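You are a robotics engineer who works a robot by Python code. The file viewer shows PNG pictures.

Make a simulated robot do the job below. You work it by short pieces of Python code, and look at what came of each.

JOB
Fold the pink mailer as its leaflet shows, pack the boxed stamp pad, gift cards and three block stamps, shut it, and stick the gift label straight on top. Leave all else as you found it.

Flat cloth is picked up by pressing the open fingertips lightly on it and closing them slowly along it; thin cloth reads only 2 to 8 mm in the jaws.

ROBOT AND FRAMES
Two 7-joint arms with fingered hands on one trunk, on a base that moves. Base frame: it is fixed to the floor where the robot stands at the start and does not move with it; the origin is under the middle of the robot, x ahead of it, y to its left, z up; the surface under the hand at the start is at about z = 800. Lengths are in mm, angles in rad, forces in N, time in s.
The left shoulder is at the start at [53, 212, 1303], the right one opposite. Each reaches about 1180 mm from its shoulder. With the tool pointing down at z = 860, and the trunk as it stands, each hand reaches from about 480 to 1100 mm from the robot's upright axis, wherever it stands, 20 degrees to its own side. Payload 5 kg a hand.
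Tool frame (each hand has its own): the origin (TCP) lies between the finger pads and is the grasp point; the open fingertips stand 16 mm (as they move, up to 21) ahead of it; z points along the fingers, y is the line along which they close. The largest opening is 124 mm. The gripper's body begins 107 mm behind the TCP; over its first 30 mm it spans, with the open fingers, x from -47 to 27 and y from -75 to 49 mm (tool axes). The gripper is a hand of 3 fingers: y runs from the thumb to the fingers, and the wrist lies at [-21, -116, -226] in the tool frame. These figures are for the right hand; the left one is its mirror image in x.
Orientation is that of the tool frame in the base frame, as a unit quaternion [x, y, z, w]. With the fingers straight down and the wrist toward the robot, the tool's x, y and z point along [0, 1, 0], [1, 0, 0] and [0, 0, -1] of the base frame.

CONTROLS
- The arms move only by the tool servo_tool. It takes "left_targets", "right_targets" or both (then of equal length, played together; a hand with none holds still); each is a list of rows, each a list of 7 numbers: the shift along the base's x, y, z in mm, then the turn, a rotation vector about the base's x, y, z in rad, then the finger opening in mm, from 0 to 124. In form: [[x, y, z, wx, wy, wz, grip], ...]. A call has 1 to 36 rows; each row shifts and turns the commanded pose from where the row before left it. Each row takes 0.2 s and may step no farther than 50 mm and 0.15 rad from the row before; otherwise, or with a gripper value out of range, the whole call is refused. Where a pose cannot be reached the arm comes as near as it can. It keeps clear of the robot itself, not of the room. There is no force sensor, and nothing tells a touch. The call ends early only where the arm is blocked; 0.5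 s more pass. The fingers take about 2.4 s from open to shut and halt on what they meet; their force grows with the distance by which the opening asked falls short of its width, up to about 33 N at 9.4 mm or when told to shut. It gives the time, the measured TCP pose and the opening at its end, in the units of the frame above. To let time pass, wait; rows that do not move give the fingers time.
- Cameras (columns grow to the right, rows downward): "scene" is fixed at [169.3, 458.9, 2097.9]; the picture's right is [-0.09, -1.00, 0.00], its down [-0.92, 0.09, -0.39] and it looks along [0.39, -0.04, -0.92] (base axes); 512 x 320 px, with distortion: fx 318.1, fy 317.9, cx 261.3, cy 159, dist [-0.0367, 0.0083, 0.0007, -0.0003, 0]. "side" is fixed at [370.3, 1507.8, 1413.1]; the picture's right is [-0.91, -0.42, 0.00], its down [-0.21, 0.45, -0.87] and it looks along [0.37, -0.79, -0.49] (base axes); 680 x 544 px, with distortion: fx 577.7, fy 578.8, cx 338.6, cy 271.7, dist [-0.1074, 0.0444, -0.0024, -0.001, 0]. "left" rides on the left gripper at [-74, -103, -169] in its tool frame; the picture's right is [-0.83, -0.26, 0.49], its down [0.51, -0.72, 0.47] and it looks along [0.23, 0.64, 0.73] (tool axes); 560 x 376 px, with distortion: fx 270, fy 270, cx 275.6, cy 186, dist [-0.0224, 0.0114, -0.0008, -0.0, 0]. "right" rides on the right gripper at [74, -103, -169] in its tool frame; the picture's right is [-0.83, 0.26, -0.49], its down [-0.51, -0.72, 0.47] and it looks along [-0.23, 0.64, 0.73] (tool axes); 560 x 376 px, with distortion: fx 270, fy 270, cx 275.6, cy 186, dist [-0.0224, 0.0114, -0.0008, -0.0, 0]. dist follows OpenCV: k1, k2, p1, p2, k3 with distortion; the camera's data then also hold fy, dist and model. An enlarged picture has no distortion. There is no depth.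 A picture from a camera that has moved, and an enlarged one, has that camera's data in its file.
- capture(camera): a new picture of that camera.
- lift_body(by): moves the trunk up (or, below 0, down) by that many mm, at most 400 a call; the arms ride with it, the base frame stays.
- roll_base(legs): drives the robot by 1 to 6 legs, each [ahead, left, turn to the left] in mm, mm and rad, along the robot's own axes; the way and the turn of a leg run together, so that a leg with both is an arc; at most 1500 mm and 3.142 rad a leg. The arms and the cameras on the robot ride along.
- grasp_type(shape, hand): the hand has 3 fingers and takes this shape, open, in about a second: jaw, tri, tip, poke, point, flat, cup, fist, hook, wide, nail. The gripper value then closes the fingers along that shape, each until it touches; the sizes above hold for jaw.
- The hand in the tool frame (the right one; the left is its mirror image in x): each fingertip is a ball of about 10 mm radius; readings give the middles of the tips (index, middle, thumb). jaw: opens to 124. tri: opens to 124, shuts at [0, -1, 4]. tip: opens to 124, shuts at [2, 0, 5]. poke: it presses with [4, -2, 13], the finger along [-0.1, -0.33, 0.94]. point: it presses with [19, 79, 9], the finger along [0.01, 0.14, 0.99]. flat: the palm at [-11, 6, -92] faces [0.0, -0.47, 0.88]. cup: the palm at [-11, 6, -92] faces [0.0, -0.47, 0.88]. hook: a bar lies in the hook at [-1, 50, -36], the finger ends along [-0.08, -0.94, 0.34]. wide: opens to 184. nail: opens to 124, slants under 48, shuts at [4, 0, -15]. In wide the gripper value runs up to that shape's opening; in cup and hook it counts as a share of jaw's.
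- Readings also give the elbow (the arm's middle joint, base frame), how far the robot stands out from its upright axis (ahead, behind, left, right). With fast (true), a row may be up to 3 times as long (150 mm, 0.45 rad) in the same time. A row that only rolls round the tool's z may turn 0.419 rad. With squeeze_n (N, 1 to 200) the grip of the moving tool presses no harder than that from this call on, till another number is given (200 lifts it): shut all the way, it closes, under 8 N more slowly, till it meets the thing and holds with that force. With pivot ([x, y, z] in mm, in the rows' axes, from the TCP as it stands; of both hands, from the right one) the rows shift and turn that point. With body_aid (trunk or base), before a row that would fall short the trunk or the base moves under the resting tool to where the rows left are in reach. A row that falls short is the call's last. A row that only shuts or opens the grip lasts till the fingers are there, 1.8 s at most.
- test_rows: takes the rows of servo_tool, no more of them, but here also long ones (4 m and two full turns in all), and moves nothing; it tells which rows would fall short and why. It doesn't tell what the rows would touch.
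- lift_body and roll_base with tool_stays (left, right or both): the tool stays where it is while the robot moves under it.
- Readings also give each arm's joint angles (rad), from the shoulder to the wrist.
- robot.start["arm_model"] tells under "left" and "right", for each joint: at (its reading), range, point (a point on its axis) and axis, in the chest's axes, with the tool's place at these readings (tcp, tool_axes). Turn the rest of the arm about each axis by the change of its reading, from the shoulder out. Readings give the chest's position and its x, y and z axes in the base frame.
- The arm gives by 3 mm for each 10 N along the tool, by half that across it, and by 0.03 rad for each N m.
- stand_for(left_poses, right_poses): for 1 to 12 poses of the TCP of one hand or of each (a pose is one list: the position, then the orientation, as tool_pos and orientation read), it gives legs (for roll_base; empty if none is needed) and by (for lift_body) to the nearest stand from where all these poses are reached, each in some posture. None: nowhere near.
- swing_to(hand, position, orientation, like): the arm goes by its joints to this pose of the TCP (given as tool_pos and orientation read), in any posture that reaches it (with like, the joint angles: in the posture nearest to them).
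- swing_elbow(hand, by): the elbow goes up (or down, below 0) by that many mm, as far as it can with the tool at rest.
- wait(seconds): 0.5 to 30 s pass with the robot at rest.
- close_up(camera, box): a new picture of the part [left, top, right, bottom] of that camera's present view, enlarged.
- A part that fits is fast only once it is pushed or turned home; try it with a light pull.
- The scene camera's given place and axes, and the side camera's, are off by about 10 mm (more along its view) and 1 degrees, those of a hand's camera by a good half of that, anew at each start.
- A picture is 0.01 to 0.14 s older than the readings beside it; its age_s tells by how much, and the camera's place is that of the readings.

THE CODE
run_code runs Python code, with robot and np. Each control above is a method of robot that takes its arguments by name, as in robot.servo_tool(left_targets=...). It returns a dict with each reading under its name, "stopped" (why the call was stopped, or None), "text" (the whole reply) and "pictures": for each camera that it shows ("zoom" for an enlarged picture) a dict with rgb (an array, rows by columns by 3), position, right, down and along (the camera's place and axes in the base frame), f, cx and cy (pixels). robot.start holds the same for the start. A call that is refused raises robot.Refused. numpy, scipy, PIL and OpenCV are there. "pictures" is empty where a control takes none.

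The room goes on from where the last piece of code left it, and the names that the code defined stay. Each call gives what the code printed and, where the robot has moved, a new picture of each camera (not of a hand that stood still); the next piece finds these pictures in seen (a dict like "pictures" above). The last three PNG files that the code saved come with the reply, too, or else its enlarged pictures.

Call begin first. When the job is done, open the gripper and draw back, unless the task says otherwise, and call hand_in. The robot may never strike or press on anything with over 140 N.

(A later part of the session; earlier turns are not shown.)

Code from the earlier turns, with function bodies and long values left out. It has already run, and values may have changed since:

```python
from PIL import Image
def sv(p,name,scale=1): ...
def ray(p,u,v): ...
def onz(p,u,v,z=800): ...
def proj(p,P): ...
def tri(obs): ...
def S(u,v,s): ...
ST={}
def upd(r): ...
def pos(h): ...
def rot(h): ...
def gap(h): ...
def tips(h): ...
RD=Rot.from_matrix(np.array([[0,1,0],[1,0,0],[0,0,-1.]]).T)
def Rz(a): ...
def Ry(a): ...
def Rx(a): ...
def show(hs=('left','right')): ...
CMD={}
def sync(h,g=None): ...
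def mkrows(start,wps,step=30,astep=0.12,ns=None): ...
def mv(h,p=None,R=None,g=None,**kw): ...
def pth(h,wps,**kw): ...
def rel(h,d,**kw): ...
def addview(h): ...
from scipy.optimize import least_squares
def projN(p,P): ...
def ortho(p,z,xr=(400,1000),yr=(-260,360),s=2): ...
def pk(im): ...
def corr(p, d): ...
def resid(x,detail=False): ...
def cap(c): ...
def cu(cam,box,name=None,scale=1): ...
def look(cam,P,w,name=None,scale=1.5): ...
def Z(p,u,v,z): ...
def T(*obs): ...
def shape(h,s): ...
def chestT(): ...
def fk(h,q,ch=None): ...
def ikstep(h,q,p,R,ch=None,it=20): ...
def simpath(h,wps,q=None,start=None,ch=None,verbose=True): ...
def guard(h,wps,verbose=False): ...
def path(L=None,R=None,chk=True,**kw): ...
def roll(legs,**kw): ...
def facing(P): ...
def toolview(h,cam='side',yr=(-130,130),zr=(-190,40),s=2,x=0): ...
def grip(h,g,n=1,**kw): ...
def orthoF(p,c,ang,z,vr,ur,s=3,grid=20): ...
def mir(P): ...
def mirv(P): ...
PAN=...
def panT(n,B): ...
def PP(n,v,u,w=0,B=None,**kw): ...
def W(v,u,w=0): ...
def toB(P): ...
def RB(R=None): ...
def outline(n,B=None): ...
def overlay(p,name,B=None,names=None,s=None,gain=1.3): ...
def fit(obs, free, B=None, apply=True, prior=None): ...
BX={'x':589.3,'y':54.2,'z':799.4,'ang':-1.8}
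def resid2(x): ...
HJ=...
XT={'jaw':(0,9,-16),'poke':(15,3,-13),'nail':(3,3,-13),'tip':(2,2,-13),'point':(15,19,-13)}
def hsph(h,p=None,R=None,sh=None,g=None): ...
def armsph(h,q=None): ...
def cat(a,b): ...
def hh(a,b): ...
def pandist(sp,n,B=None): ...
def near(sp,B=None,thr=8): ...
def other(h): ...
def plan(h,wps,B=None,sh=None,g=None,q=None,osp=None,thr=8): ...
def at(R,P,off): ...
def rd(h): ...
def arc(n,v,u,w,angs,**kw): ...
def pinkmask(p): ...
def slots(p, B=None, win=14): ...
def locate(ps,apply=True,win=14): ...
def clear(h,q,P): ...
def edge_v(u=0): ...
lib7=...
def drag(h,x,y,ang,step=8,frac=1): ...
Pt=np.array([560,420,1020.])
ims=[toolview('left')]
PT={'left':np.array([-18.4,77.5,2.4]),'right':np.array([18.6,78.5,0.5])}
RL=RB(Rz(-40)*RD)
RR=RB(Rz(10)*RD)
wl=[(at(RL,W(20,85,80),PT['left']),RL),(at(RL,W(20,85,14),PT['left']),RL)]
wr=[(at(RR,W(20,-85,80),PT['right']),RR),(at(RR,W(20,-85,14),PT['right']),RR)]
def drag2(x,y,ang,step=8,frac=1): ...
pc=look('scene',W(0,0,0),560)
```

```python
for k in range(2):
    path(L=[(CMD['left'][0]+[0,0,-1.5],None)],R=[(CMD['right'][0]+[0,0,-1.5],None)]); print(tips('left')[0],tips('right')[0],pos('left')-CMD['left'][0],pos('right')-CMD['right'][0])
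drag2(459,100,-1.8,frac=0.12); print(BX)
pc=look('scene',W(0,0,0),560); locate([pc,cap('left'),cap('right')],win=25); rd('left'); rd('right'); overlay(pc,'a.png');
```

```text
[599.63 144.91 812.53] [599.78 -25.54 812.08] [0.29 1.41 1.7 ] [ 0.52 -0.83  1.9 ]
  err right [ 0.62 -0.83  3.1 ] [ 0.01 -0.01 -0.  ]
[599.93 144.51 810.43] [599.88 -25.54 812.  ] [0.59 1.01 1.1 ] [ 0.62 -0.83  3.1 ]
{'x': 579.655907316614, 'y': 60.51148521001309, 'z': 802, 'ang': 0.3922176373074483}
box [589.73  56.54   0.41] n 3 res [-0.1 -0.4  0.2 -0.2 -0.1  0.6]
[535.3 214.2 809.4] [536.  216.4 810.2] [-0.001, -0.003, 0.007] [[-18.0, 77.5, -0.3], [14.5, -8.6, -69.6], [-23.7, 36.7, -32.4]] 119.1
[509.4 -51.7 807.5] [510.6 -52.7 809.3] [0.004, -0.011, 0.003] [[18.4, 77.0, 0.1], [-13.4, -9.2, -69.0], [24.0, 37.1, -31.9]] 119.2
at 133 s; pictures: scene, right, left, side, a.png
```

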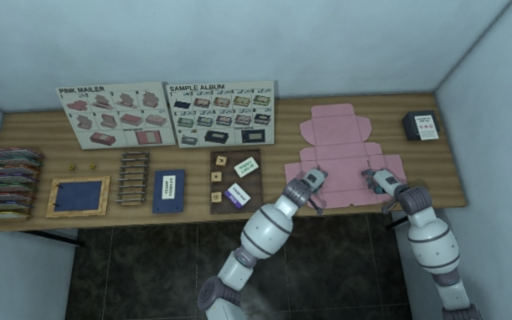

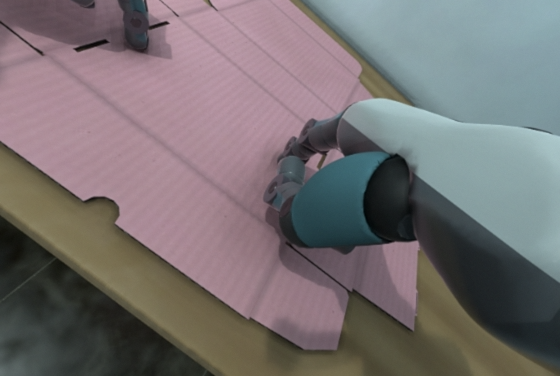

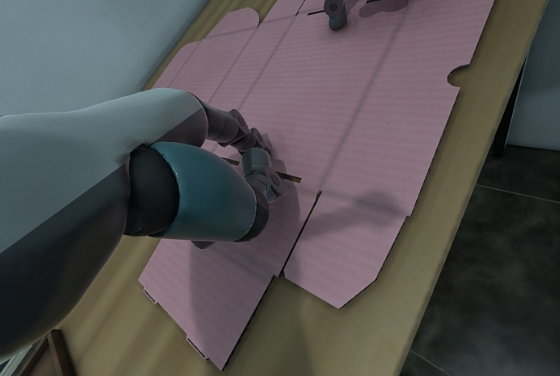

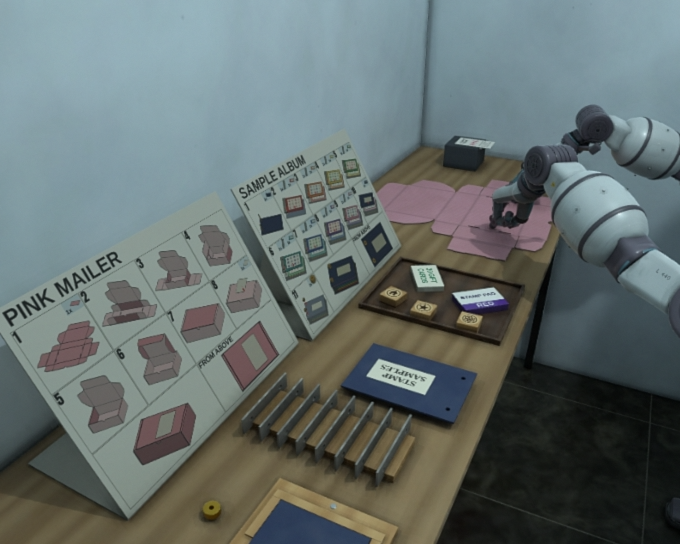

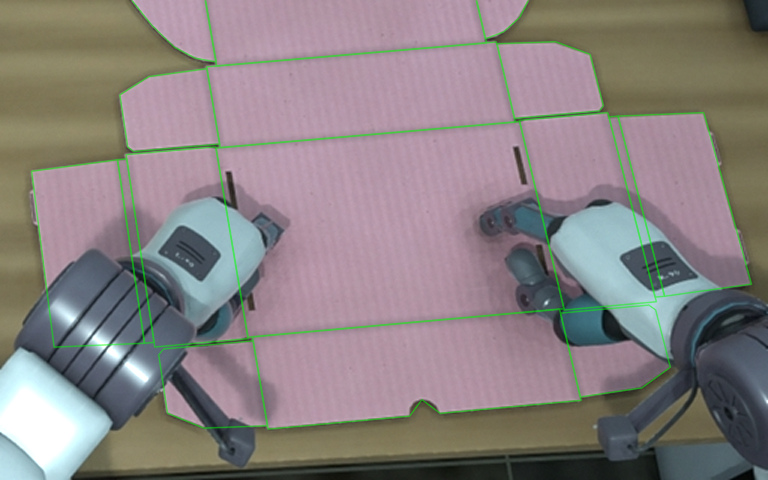

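```python
path(L=[(CMD['left'][0]+[0,0,12],None)],R=[(CMD['right'][0]+[0,0,12],None)])
RL=RB(Rz(-40)*Ry(-10)*RD); RR=RB(Rz(10)*Ry(-10)*RD)
PT={'left':np.array([-18.5,78,0.]),'right':np.array([18.5,77.5,0.])}
path(L=[(at(RL,W(25,85,18),PT['left']),RL)],R=[(at(RR,W(25,-85,18),PT['right']),RR)])
path(L=[(at(RL,W(25,85,4.5),PT['left']),RL)],R=[(at(RR,W(25,-85,5),PT['right']),RR)],step=5); print(tips('left')[0],tips('right')[0])
drag2(459,100,-1.8,frac=0.15,step=4); print(BX)
pc=look('scene',W(0,0,0),560); locate([pc,cap('left'),cap('right')],win=25); rd('left'); rd('right'); pa=look('right',tips('left')[0],80,'a.png')
```

```text
err left [1.07 1.48 2.64] [-0.   -0.01 -0.  ]
[614.89 142.73 810.34] [617.16 -27.75 810.68]
  err left [0.73 1.53 3.14] [-0.01 -0.01  0.  ]
  err right [0.27 0.58 3.06] [ 0.   -0.01  0.  ]
{'x': 570.1243983433595, 'y': 63.05499022740243, 'z': 802, 'ang': 0.07619507063470088}
box [584.84  59.43  -0.09] n 5 res [ 0.9  0.4  0.   0.9 -0.1 -0.4 -0.5 -1.4 -0.4  0.6]
[548.  211.6 793. ] [548.7 213.1 796.1] [-0.011, -0.005, 0.003] [[-19.5, 76.0, -0.2], [14.5, -8.6, -69.6], [-23.7, 36.7, -32.4]] 118.7
[523.3 -53.5 793.5] [523.6 -52.9 796.6] [0.004, -0.011, 0.001] [[19.4, 76.6, -0.6], [-13.4, -9.2, -69.0], [24.0, 37.1, -31.9]] 0.0
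at 137 s; pictures: scene, right, left, side, a.png
```

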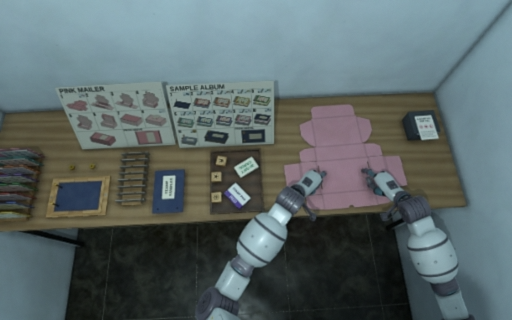

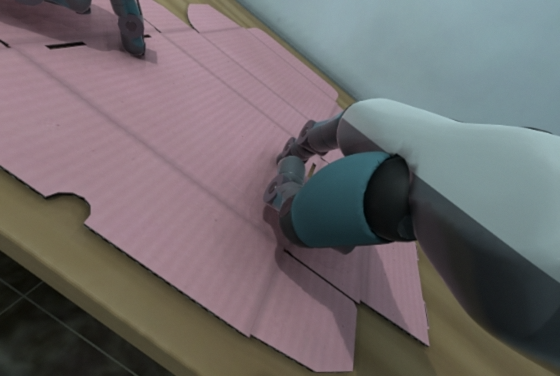

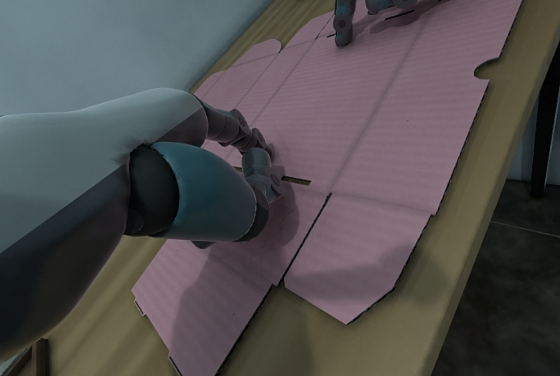

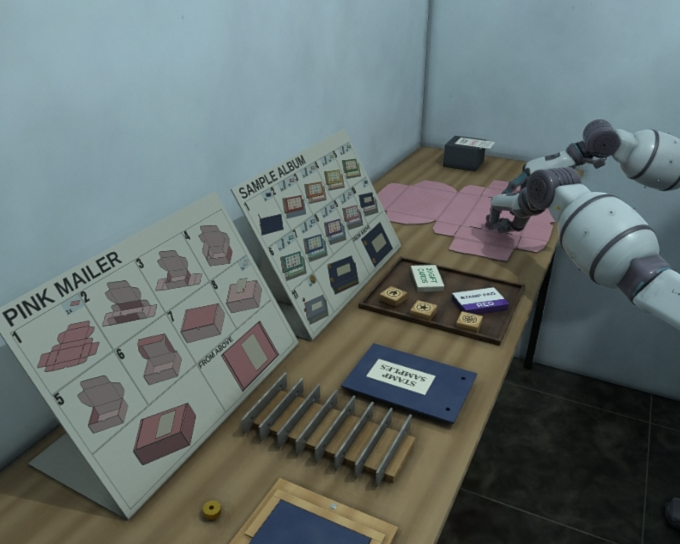

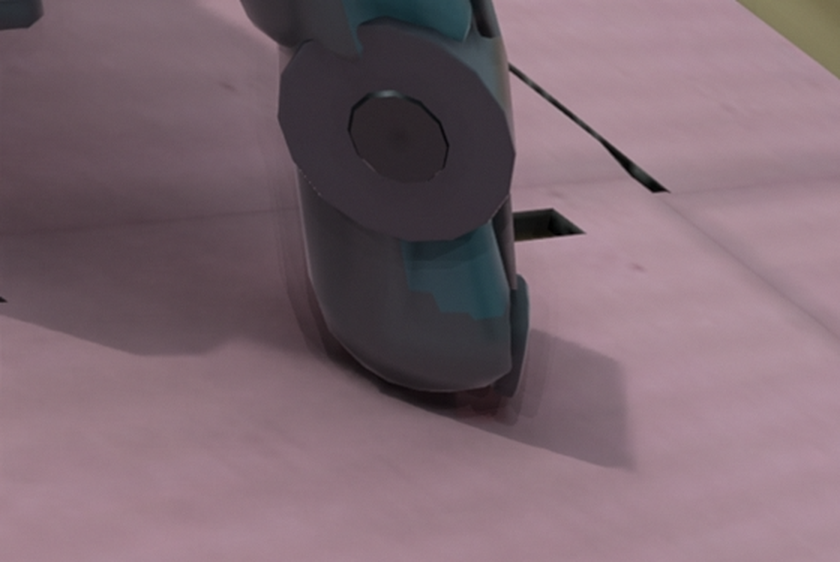

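```python
path(L=[(CMD['left'][0]+[0,0,50],None)],R=[(CMD['right'][0]+[0,0,50],None)])
shape('left','nail'); shape('right','nail'); grip('left',36); grip('right',36)
print(ST['left_fingertips'],ST['right_fingertips'])
def inail(h): return np.array(ST[h+'_fingertips'][0])+[0,-7,11]
RL=RB(Rz(-10)*Ry(4)*RD); RR=RB(Rz(0)*Ry(4)*RD)
wl=[(at(RL,W(82,225,40),inail('left')),RL),(at(RL,W(82,225,1),inail('left')),RL)]
wr=[(at(RR,W(82,-222,40),inail('right')),RR),(at(RR,W(82,-222,1),inail('right')),RR)]
plan('right',wr+[(wr[1][0]+[-140,25,0],RR)]); plan('left',wl+[(wl[1][0]+[-140,25,0],RL)])
path(L=wl,R=wr)
for k in range(3):
    path(L=[(CMD['left'][0]+[0,0,-1.3],None)],R=[(CMD['right'][0]+[0,0,-1.3],None)]); print(tips('left')[0],tips('right')[0],pos('left')-CMD['left'][0],pos('right')-CMD['right'][0])
```

```text
err left [-0.07  2.53  2.24] [-0.  0.  0.]
left nail 119.1 [[-0.2, 72.8, 3.6], [13.2, -4.8, -58.1], [-1.2, -70.2, 1.8]]
right nail 110.5 [[1.2, 70.2, 2.9], [-13.7, -5.4, -58.5], [1.8, -69.0, 3.4]]
[[-3.9, 28.1, -15.3], [12.7, -4.5, -56.8], [-2.8, -29.5, -16.0]] [[3.5, 28.1, -14.0], [-13.1, -3.6, -56.3], [3.2, -29.6, -16.5]]
0 [ 645. -166.  840.] q [ 0.8  0.6 -0.2  1.5  0.5 -1.3  0.1] e 0 clr 113 hh (255, 'cam', 'index0') {}
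1 [ 645. -166.  801.] q [ 0.8  0.5 -0.2  1.5  0.5 -1.3  0.1] e 0 clr 120 hh (243, 'cam', 'index0') {'table': (5.1, 'index2')}
2 [ 505. -141.  801.] q [ 0.5  0.6 -0.1  1.9  0.5 -1.3  0.2] e 0 clr 82 hh (258, 'cam', 'cam') {'rR': (4.7, 'index2'), 'iR': (3.1, 'index2'), 'table': (5.1, 'index2')}
0 [647. 292. 839.] q [ 1.   0.3 -0.6  1.6  0.3 -1.4  0.4] e 0 clr 139 hh (239, 'cam', 'cam') {}
1 [647. 292. 800.] q [ 1.   0.3 -0.6  1.5  0.3 -1.3  0.4] e 0 clr 117 hh (236, 'cam', 'palm') {'iL': (7.0, 'thumb2'), 'table': (3.8, 'index2')}
2 [507. 317. 800.] q [ 0.7  0.4 -0.6  1.9  0.3 -1.5  0.5] e 0 clr 157 hh (213, 'cam', 'cam') {'iL': (1.8, 'index2'), 'table': (3.8, 'index2')}
  err right [-1.24 -1.74 -1.38] [ 0. -0.  0.]
[676.2  284.66 812.42] [ 673.97 -163.02  812.71] [1.35 1.72 0.32] [-0.24 -0.34  0.42]
  err left [0.45 2.92 1.22] [0. 0. 0.]
[675.3  285.86 812.02] [ 673.97 -164.12  811.71] [0.45 2.92 1.22] [-0.24 -1.44  0.72]
  err left [1.85 2.62 1.12] [0. 0. 0.]
[676.7  285.56 810.62] [ 674.77 -163.22  811.01] [1.85 2.62 1.12] [ 0.56 -0.54  1.32]
at 149 s; pictures: scene, right, left, side
```

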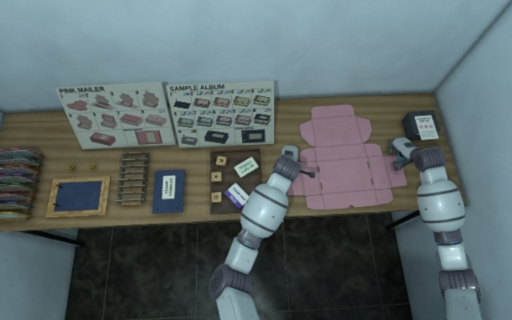

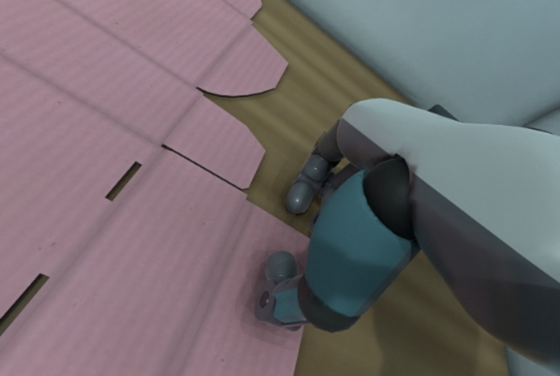

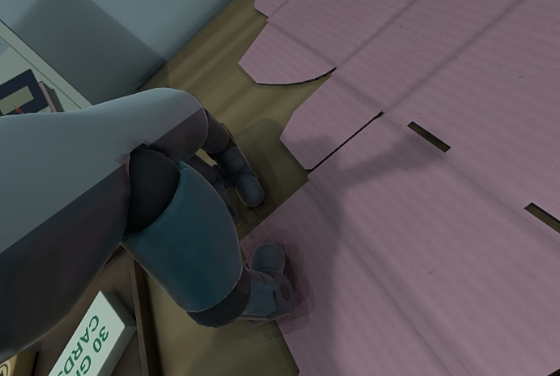

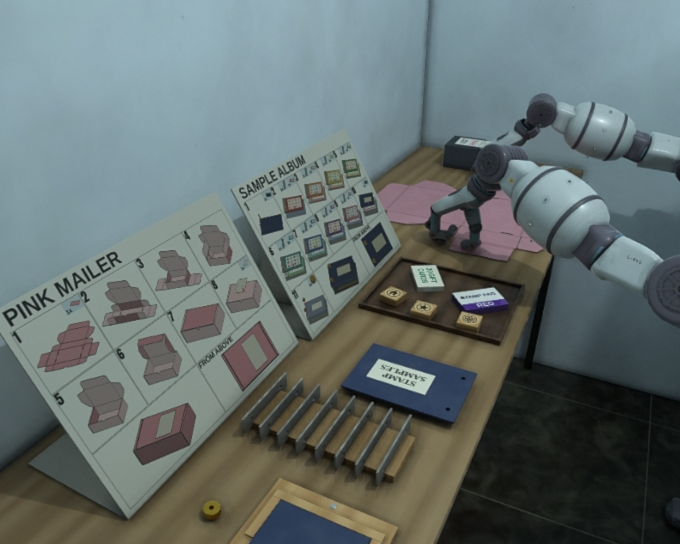

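```python
path(L=[(CMD['left'][0]+[-12,0,0.3],None)],R=[(CMD['right'][0]+[-12,0,0.3],None)],step=4)
drag2(459,85,-1.8,frac=0.35,step=6); print(BX)
pc=look('scene',W(0,0,0),560); locate([pc,cap('left'),cap('right')],win=25); rd('left'); rd('right'); overlay(pc,'a.png');
```

```text
err left [0.57 2.5  1.02] [ 0. -0.  0.]
{'x': 540.7973499747948, 'y': 68.37774826367357, 'z': 802, 'ang': -0.6866085338127421}
box [537.85  61.94   0.75] n 8 res [-6.3 -1.1 -6.3 -3.3  0.5 -0.6  0.5 -3.1 -4.3 -2.6 15.4 12.   0.5  0.4 -0.  -1.8]
[593.2 300.3 796.6] [593.8 302.8 797.6] [0.001, -0.0, 0.001] [[-3.9, 28.1, -15.3], [12.7, -4.5, -56.8], [-2.8, -29.5, -16.0]] 37.0
[ 586.8 -157.7  797.9] [ 585.9 -157.3  798.3] [0.001, -0.006, 0.003] [[3.5, 28.1, -14.0], [-13.2, -4.4, -55.2], [3.2, -29.6, -16.5]] 36.7
at 152 s; pictures: scene, right, left, side, a.png
```

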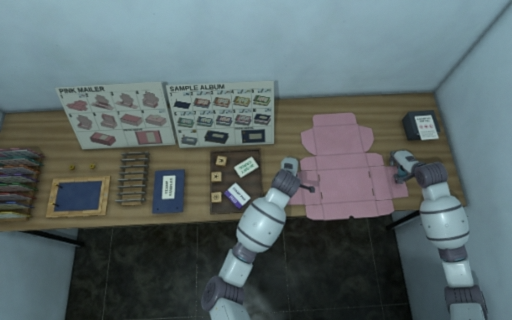

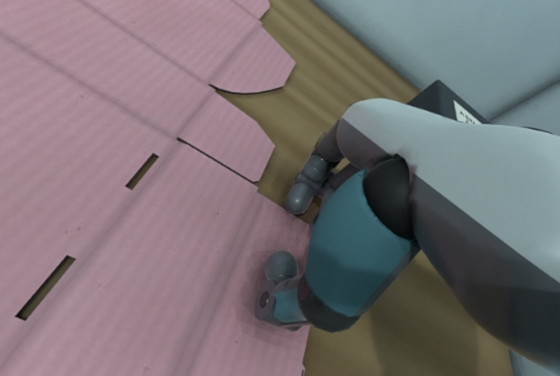

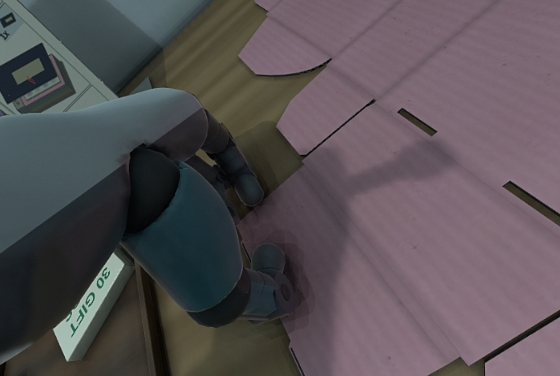

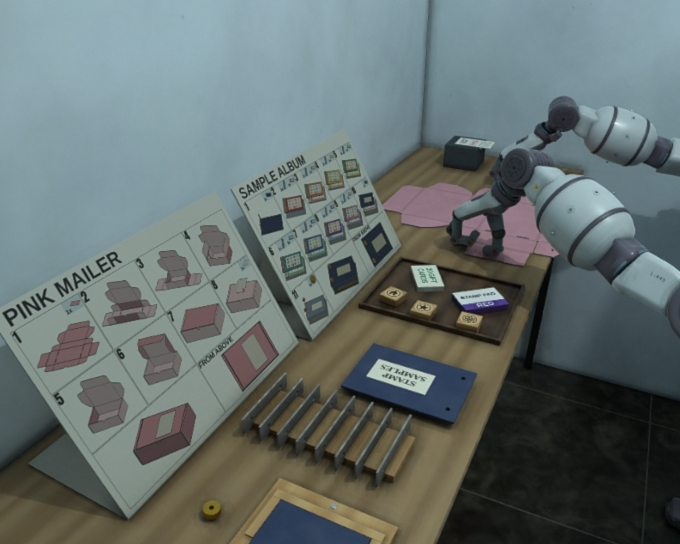

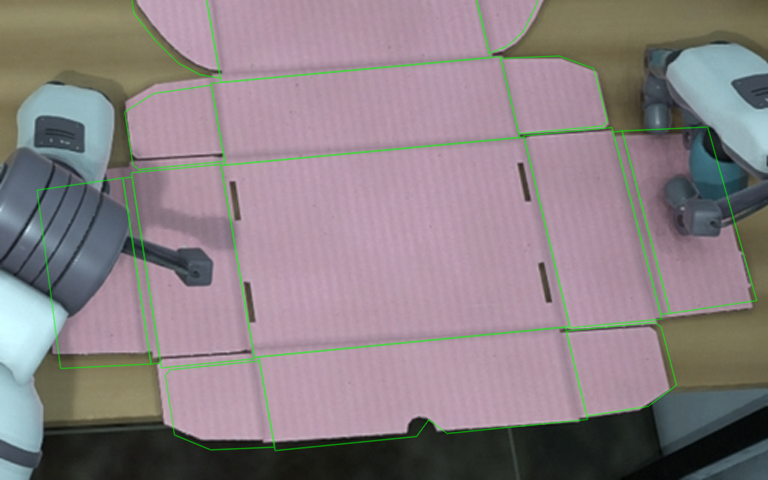

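```python
def locate(ps,apply=True,win=14):
    o=sum([slots(p,win=win) for p in ps],[])
    if len({a[0] for a in o})<2: print('slots',o); return False
    def f(x): return np.concatenate([PP('base',*a[0],x=x[0],y=x[1],ang=x[2])[:2]-a[1] for a in o])
    s=least_squares(f,[BX['x'],BX['y'],BX['ang']],loss='cauchy',f_scale=1.5); print('box',s.x,'n',len(o),'res',np.round(s.fun,1))
    if apply: BX.update(x=float(s.x[0]),y=float(s.x[1]),ang=float(s.x[2]))
    return True
locate([pc],win=20)
drag2(459,BX['y']+6,-1.8,step=6); print(BX)
path(L=[(CMD['left'][0]+[5,0,0],None),(CMD['left'][0]+[5,0,60],None)],R=[(CMD['right'][0]+[5,0,0],None),(CMD['right'][0]+[5,0,60],None)])
pc=look('scene',W(0,0,0),600); locate([pc],win=20);  overlay(pc,'a.png'); print(edge_v(-200),edge_v(200)); show()
```

```text
box [540.76  63.98  -1.05] n 4 res [-0.  -0.2  0.  -0.2  0.1  0.2 -0.1  0.2]
  err left [0.75 2.21 1.72] [-0.   -0.    0.01]
{'x': 459.0, 'y': 69.98235613855691, 'z': 802, 'ang': -1.8}
  err left [-0.25  2.41  0.92] [ 0.   -0.    0.01]
box [460.51  68.43  -1.63] n 4 res [ 0.1 -0.3 -0.1 -0.2  0.   0.2  0.   0.3]
-38.38705193435629 -37.39904141350212
left p [519.3 308.  857.5] y [ 0.98 -0.19 -0.07] z [-0.07  0.01 -1.  ] gap 37.0 nail elb [121.7 615.9 914. ] q [ 0.82  0.4  -0.6   1.95  0.34 -1.55  0.52]
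right p [ 508.2 -153.6  857.7] y [ 1.   -0.03 -0.07] z [-0.06  0.   -1.  ] gap 36.2 nail elb [   2.5 -259.4  931.2] q [ 0.54  0.64 -0.04  1.93  0.55 -1.44  0.27]
t 156.3 out [755.0, 260.0, 470.0, 584.0] base [-155.1, 235.7, 0.001] chest [-120.2, 237.5, 1309.7]
at 156 s; pictures: scene, right, left, side, a.png
```

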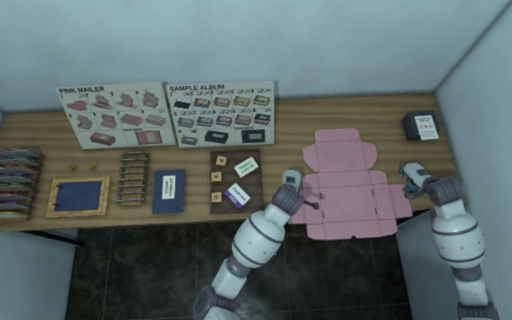

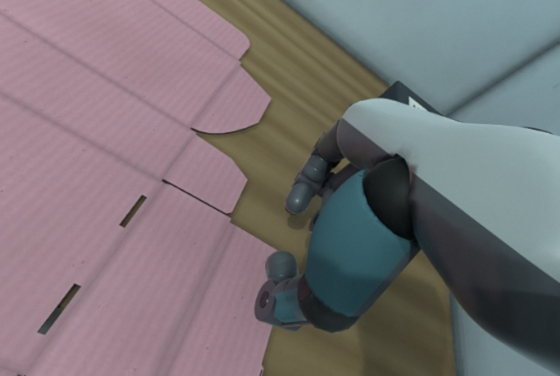

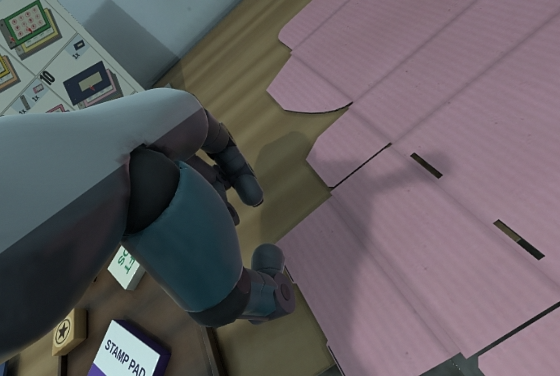

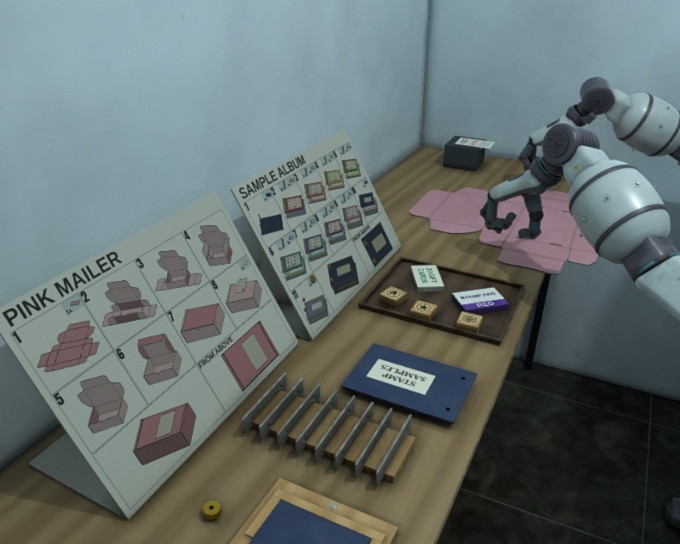

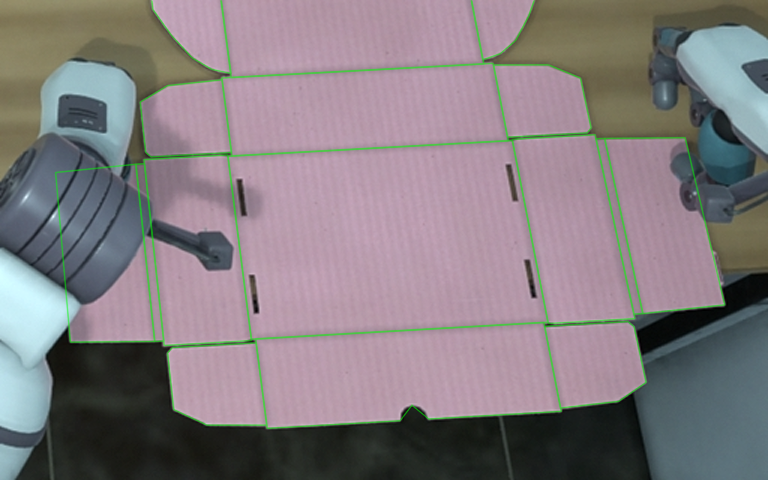

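```python
def tipo(h,i): return np.array(ST[h+'_fingertips'][i],float)
mv('left',CMD['left'][0]+[0,0,30]); shape('left','jaw'); grip('left',60)
RH=RB(Rz(-65)*RD)
wl=[(W(25,55,80),RH,60),(W(25,55,14.5),RH,60)]
plan('left',wl); pth('left',wl); rd('left')
grip('right',46); TH=tipo('right',2); print(TH)
Rn=RB(Rz(5)*Ry(-30)*RD)
u0=-50
pre=[(at(Rn,W(-170,u0,90),TH),Rn,None),(at(Rn,W(-170,u0,-16),TH),Rn,None),(at(Rn,W(-130,u0,-16),TH),Rn,None)]
q=plan('right',pre)
angs=[0,15,30,45,60,75,90,105,120]
def RF(a): return RB(Rz(5)*Ry(-30+a*0.25)*RD)
wa=[(at(RF(a),PP('F',-130,u0,-12,F=a),TH),RF(a),None) for a in angs]
plan('right',wa,B=[dict(BX,F=a) for a in angs],q=q)
```

```text
err left [1.25 2.11 1.52] [ 0. -0.  0.]
left jaw 117.5 [[-7.7, 68.9, 4.9], [15.3, 69.3, 6.1], [-0.8, -70.9, 2.9]]
0 [487. 123. 882.] q [ 1.   0.3 -0.8  1.8  0.8 -1.4 -0.2] e 0 clr 171 hh (151, 'index0', 'cam') {}
1 [487. 123. 816.] q [ 0.9  0.3 -0.8  1.7  0.8 -1.3 -0.3] e 0 clr 139 hh (179, 'palm', 'cam') {'base': (0.0, 'mid2'), 'table': (2.0, 'mid2')}
  err left [1.93 3.1  3.1 ] [-0.  0.  0.]
[487.1 122.7 816.5] [489.  125.8 819.6] [-0.001, 0.004, 0.001] [[-8.1, 38.7, 5.1], [15.0, 40.3, 4.8], [-0.8, -40.8, 3.4]] 60.0
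[  3.7 -34.2 -16.2]
0 [327.  22. 895.] q [-0.1  0.7 -0.2  2.5 -0.2 -0.8  0.8] e 13 clr 62 hh (122, 'index1', 'palm') {}
1 [327.  22. 789.] q [-0.2  0.6 -0.2  2.3 -0.4 -0.6  0.8] e 0 clr 46 hh (127, 'index0', 'index0') {'F': (6.3, 'index2'), 'table': (-32.6, 'thumb1')}
2 [367.  21. 789.] q [-0.1  0.6 -0.2  2.3 -0.3 -0.7  0.8] e 0 clr 89 hh (91, 'index0', 'index0') {'base': (6.3, 'index2'), 'F': (2.4, 'thumb2'), 'table': (-32.6, 'thumb1')}
0 [367.  21. 793.] q [-0.1  0.6 -0.2  2.3 -0.3 -0.7  0.8] e 0 clr 90 hh (90, 'index0', 'index0') {'F': (-1.6, 'thumb2'), 'table': (-28.6, 'thumb1')}
1 [366.  21. 805.] q [-0.   0.6 -0.3  2.3 -0.2 -0.8  0.8] e 0 clr 78 hh (86, 'index0', 'index0') {'F': (-1.8, 'thumb2'), 'table': (-12.2, 'thumb1')}
2 [369.  21. 818.] q [ 0.   0.7 -0.3  2.3 -0.1 -0.9  0.8] e 0 clr 64 hh (79, 'index0', 'index0') {'F': (-1.9, 'thumb2'), 'table': (4.1, 'thumb1')}
3 [375.  20. 829.] q [ 0.1  0.7 -0.3  2.4 -0.  -1.   0.7] e 0 clr 55 hh (70, 'index0', 'index0') {'F': (-1.9, 'thumb2')}
4 [384.  20. 838.] q [ 0.2  0.7 -0.3  2.3  0.1 -1.1  0.7] e 0 clr 50 hh (59, 'index0', 'index0') {'F': (-1.9, 'thumb2')}
5 [396.  20. 844.] q [ 0.3  0.7 -0.3  2.3  0.2 -1.2  0.7] e 0 clr 50 hh (48, 'index0', 'index0') {'F': (-1.8, 'thumb2')}
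6 [409.  19. 846.] q [ 0.4  0.7 -0.4  2.3  0.2 -1.3  0.7] e 0 clr 53 hh (39, 'index0', 'index0') {'F': (-1.7, 'thumb2')}
7 [423.  19. 845.] q [ 0.4  0.7 -0.4  2.2  0.3 -1.4  0.6] e 0 clr 59 hh (32, 'index0', 'index0') {'F': (-1.4, 'thumb2')}
8 [437.  18. 840.] q [ 0.5  0.7 -0.4  2.2  0.4 -1.4  0.6] e 0 clr 67 hh (30, 'index1', 'index0') {'F': (-1.1, 'thumb2')}
at 163 s; pictures: scene, right, left, side
```

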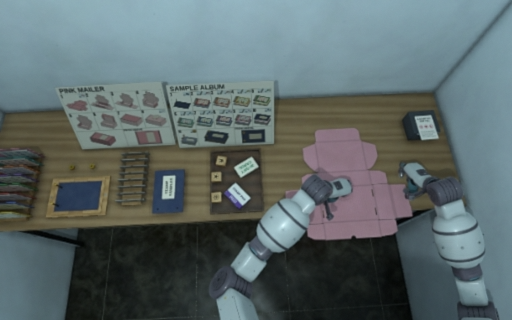

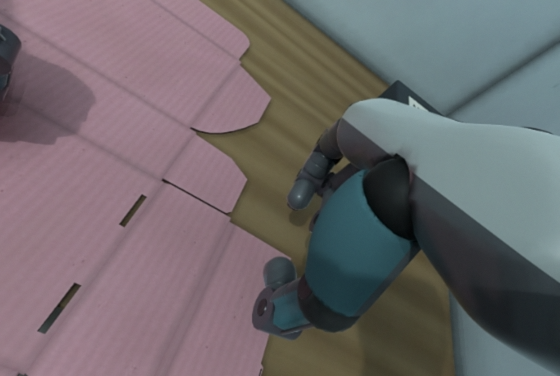

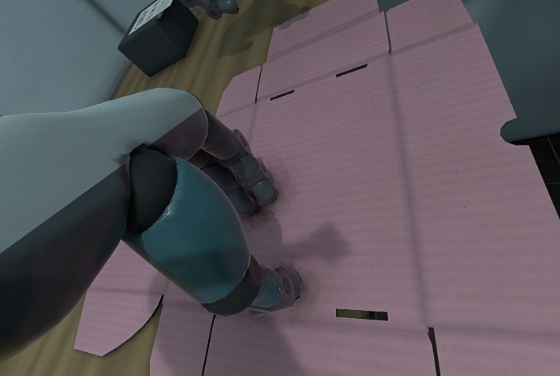

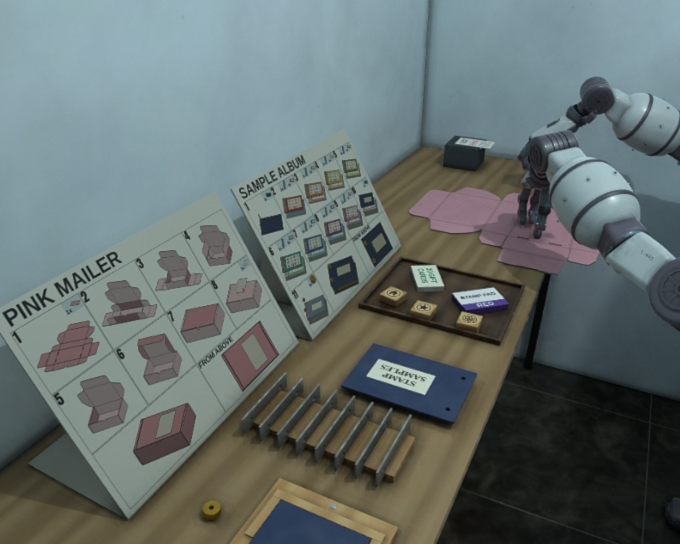

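```python
def near(sp,B=None,thr=8):
    o={n:pandist(sp,n,B) for n in PAN}; o={n:(float(v[0]),v[1]) for n,v in o.items() if v[0]<thr}
    P=sp[0]; tb=np.hypot(np.maximum(420.5+0.031*P[:,1]-P[:,0],0),np.maximum(P[:,2]-800,0))-sp[1]
    if tb.min()<thr: o['table']=(round(float(tb.min()),1),sp[2][tb.argmin()])
    return o
pre=[(at(RD,W(-100,-110,60),TH),RD,None),(at(Rn,W(-165,u0,30),TH),Rn,None),(at(Rn,W(-165,u0,-14),TH),Rn,None),(at(Rn,W(-130,u0,-14),TH),Rn,None)]
pth('right',pre)
pth('right',wa[:7],step=8,astep=0.05); rd('right'); rd('left')
BX['F']=90
pl=cap('left'); overlay(pl,'a.png',s=2);
```

```text
[409.3  19.3 846.4] [409.5  19.  847. ] [0.005, -0.008, 0.004] [[3.3, 33.0, -15.1], [-13.2, -4.4, -55.2], [2.9, -33.5, -17.0]] 45.4
[487.1 122.7 816.5] [490.9 124.7 821.2] [-0.0, 0.002, 0.003] [[-9.2, 40.2, 5.4], [14.7, 38.8, 4.9], [0.6, -41.7, 3.7]] 60.4
at 170 s; pictures: scene, right, side, a.png
```

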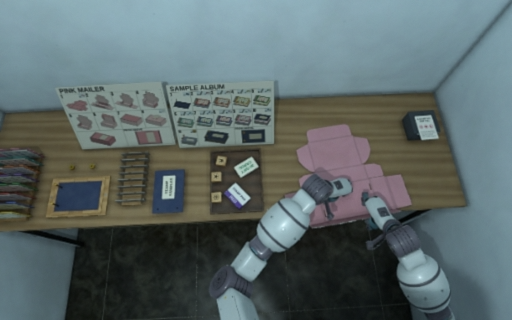

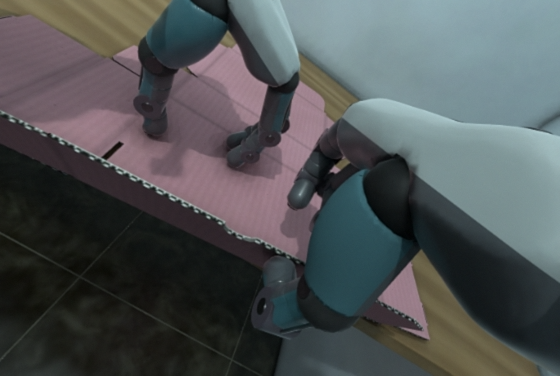

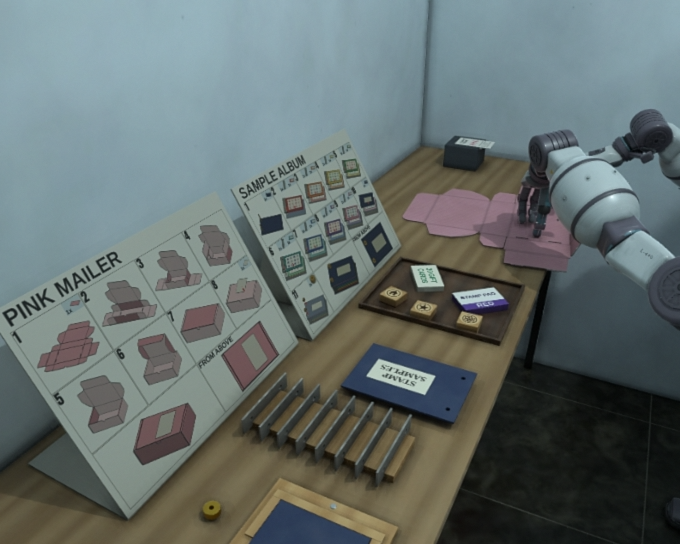

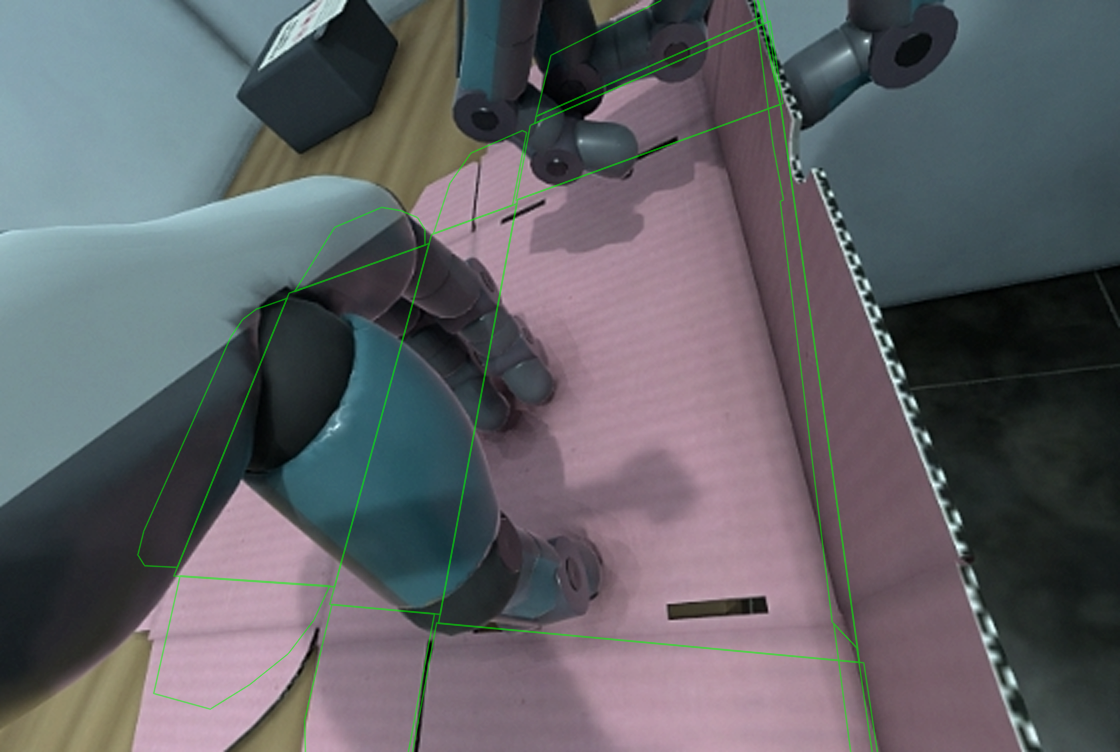

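```python
fit([(pl,502,222,'base',54.5,-109),(pl,544,203,'base',24,-109),(pl,677,140,'base',-54.5,-109),(pl,668,612,'base',-24,109),(pl,767,604,'base',-54.5,109),(pl,962,562,'F',-142,112.7),(pl,814,172,'F',-142,11)],['x','y','ang','F'])
rel('right',[-20,-3,-4],step=5); rel('right',[-25,-3,-10],step=8)
pl=cap('left'); locate([pl]); overlay(pl,'a.png',s=2); rd('left')
pc=look('scene',W(0,0,0),600); overlay(pc,'b.png');
```

```text
{'x': 476.4, 'y': 68.8, 'ang': 5.3, 'F': 68.9} res [-0.8  0.2  0.7 -0.3  0.9  1.8  0.2 -0.3 -0.3 -0.1 -0.2 -0.8  0.2  0.2]
box [477.01  69.36   5.31] n 2 res [-0.1  0.3  0.1 -0.3]
[487.1 122.7 816.5] [488.3 125.6 819.3] [-0.002, -0.0, 0.003] [[-9.5, 39.1, 5.0], [14.7, 38.8, 4.9], [-0.2, -41.1, 3.3]] 59.3
at 173 s; pictures: scene, right, side, a.png, b.png
```

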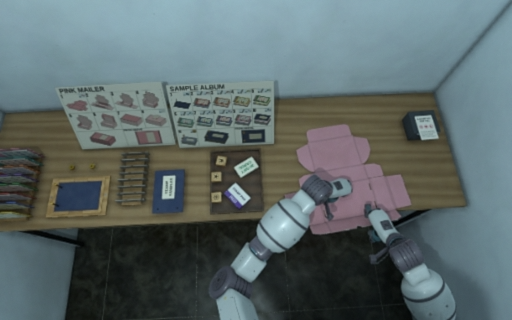

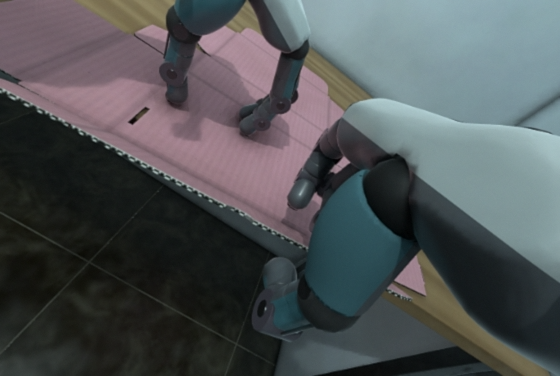

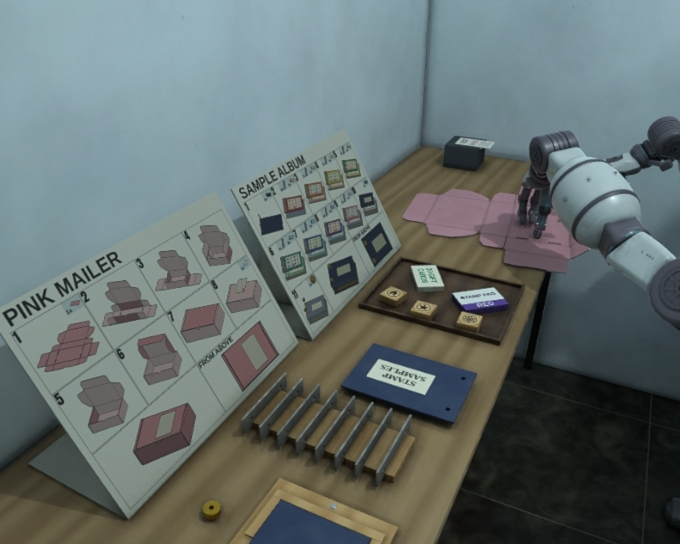

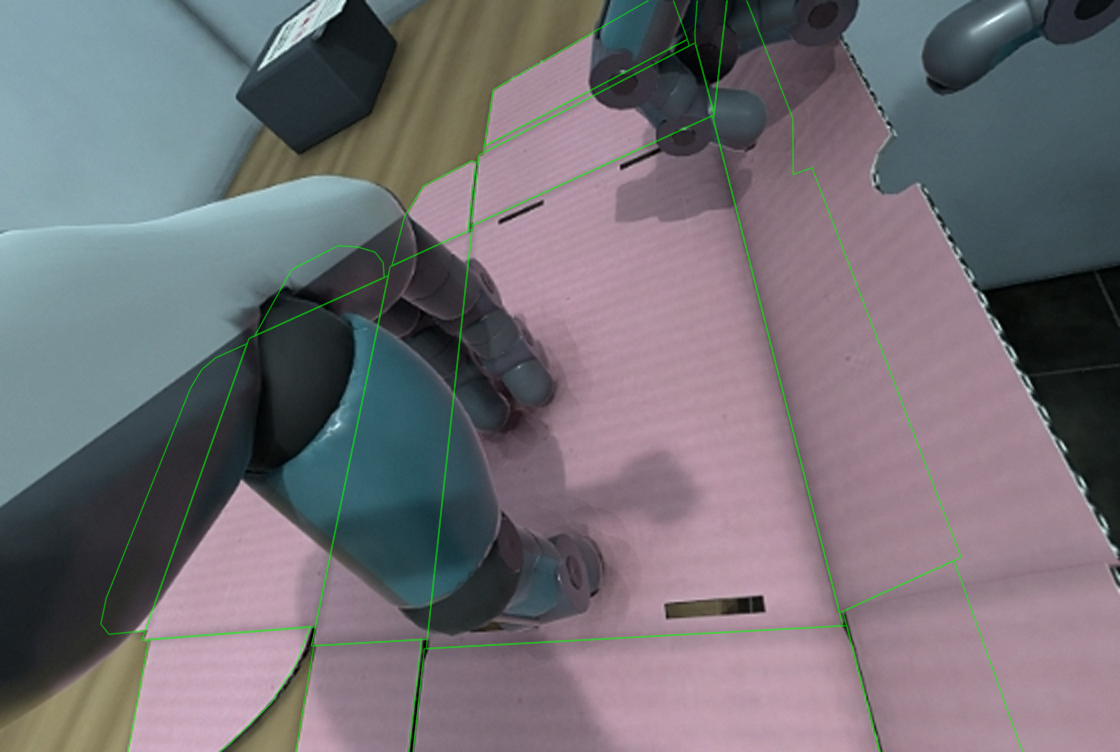

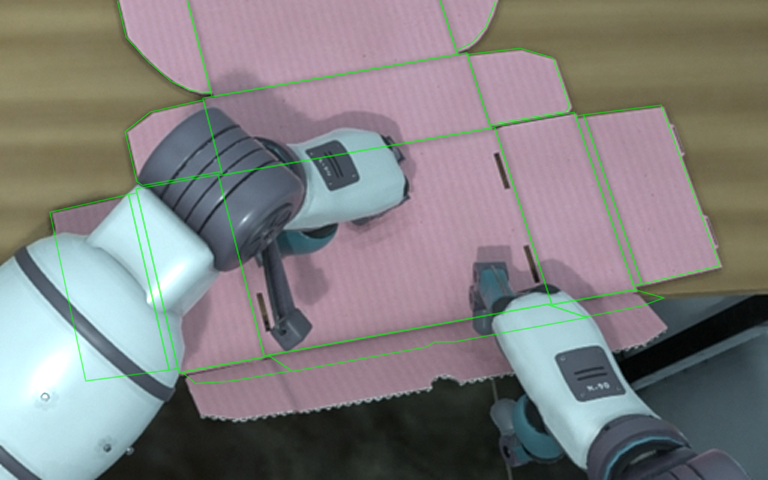

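```python
fit([(pl,1118,566,'F',-142,112.7),(pl,919,185,'F',-142,11),(pl,893,134,'F',-142,-11)],['F'])
fit([(pc,202,414,'eFL',-124,182),(pc,668,328,'eFR',-124,-182)],['F'],apply=False)
```

```text
{'F': 42.8} res [ 2.3 -1.6  0.  -3.3 -0.2 -2.9]
{'F': 39.7} res [-2.7 -0.2 -2.8 -0.1]
at 173 s; pictures: none, as the robot has not moved
```

```python
BX['F']=41.5
rel('left',[0,0,110])
Pt=np.array([520,400,1000.])
mv('left',Pt,facing(Pt-[0,0,-60]))
shape('left','flat'); ims=[toolview('left',yr=(-100,160))]; grip('left',124); ims.append(toolview('left',yr=(-100,160)))
Image.fromarray(np.hstack(ims)).save('a.png')
pb=look('scene',pos('left')+[40,0,60],330,'b.png')
HJ['flat']={0:[(0,-90),(35,-70),(55,-55),(88,-70),(115,-55),(132,-45),(90,-70),(118,-55),(134,-45)]}; XT['flat']=(55,14,-16)
Rg=RB(Ry(-48)*RD)
w=[(PP('F',-165,-40,-1),Rg,40),(PP('F',-120,-40,-1),Rg,40),(PP('F',-120,-40,-1)+[0,0,70],Rg,0)]
plan('right',w,sh='jaw')
```

```text
err left [1.63 1.8  0.8 ] [-0.  0.  0.]
  err left [1.7 3.4 2.4] [-0.   -0.    0.01]
left flat 119.0 [[-16.0, 113.3, -25.3], [16.8, 127.8, -20.9], [-56.7, 66.5, -56.8]]
flat 119.0 [[-16.0, 113.3, -25.3], [16.8, 127.8, -20.9], [-56.7, 66.5, -56.8]]
flat 0.1 [[-15.6, 119.2, -29.7], [14.9, 129.9, -24.1], [-52.2, 69.5, -57.9]]
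0 [339.  16. 862.] q [-0.3  0.3 -0.   2.3 -0.2 -0.2  0.4] e 0 clr -17 hh (297, 'index0', 'cam') {}
1 [372.  19. 832.] q [-0.2  0.3 -0.   2.2 -0.2 -0.2  0.4] e 0 clr 15 hh (301, 'index0', 'cam') {}
2 [372.  19. 902.] q [-0.2  0.3 -0.   2.4 -0.2 -0.4  0.4] e 0 clr 28 hh (260, 'index0', 'cam') {}
at 178 s; pictures: scene, left, side, a.png, b.png
```

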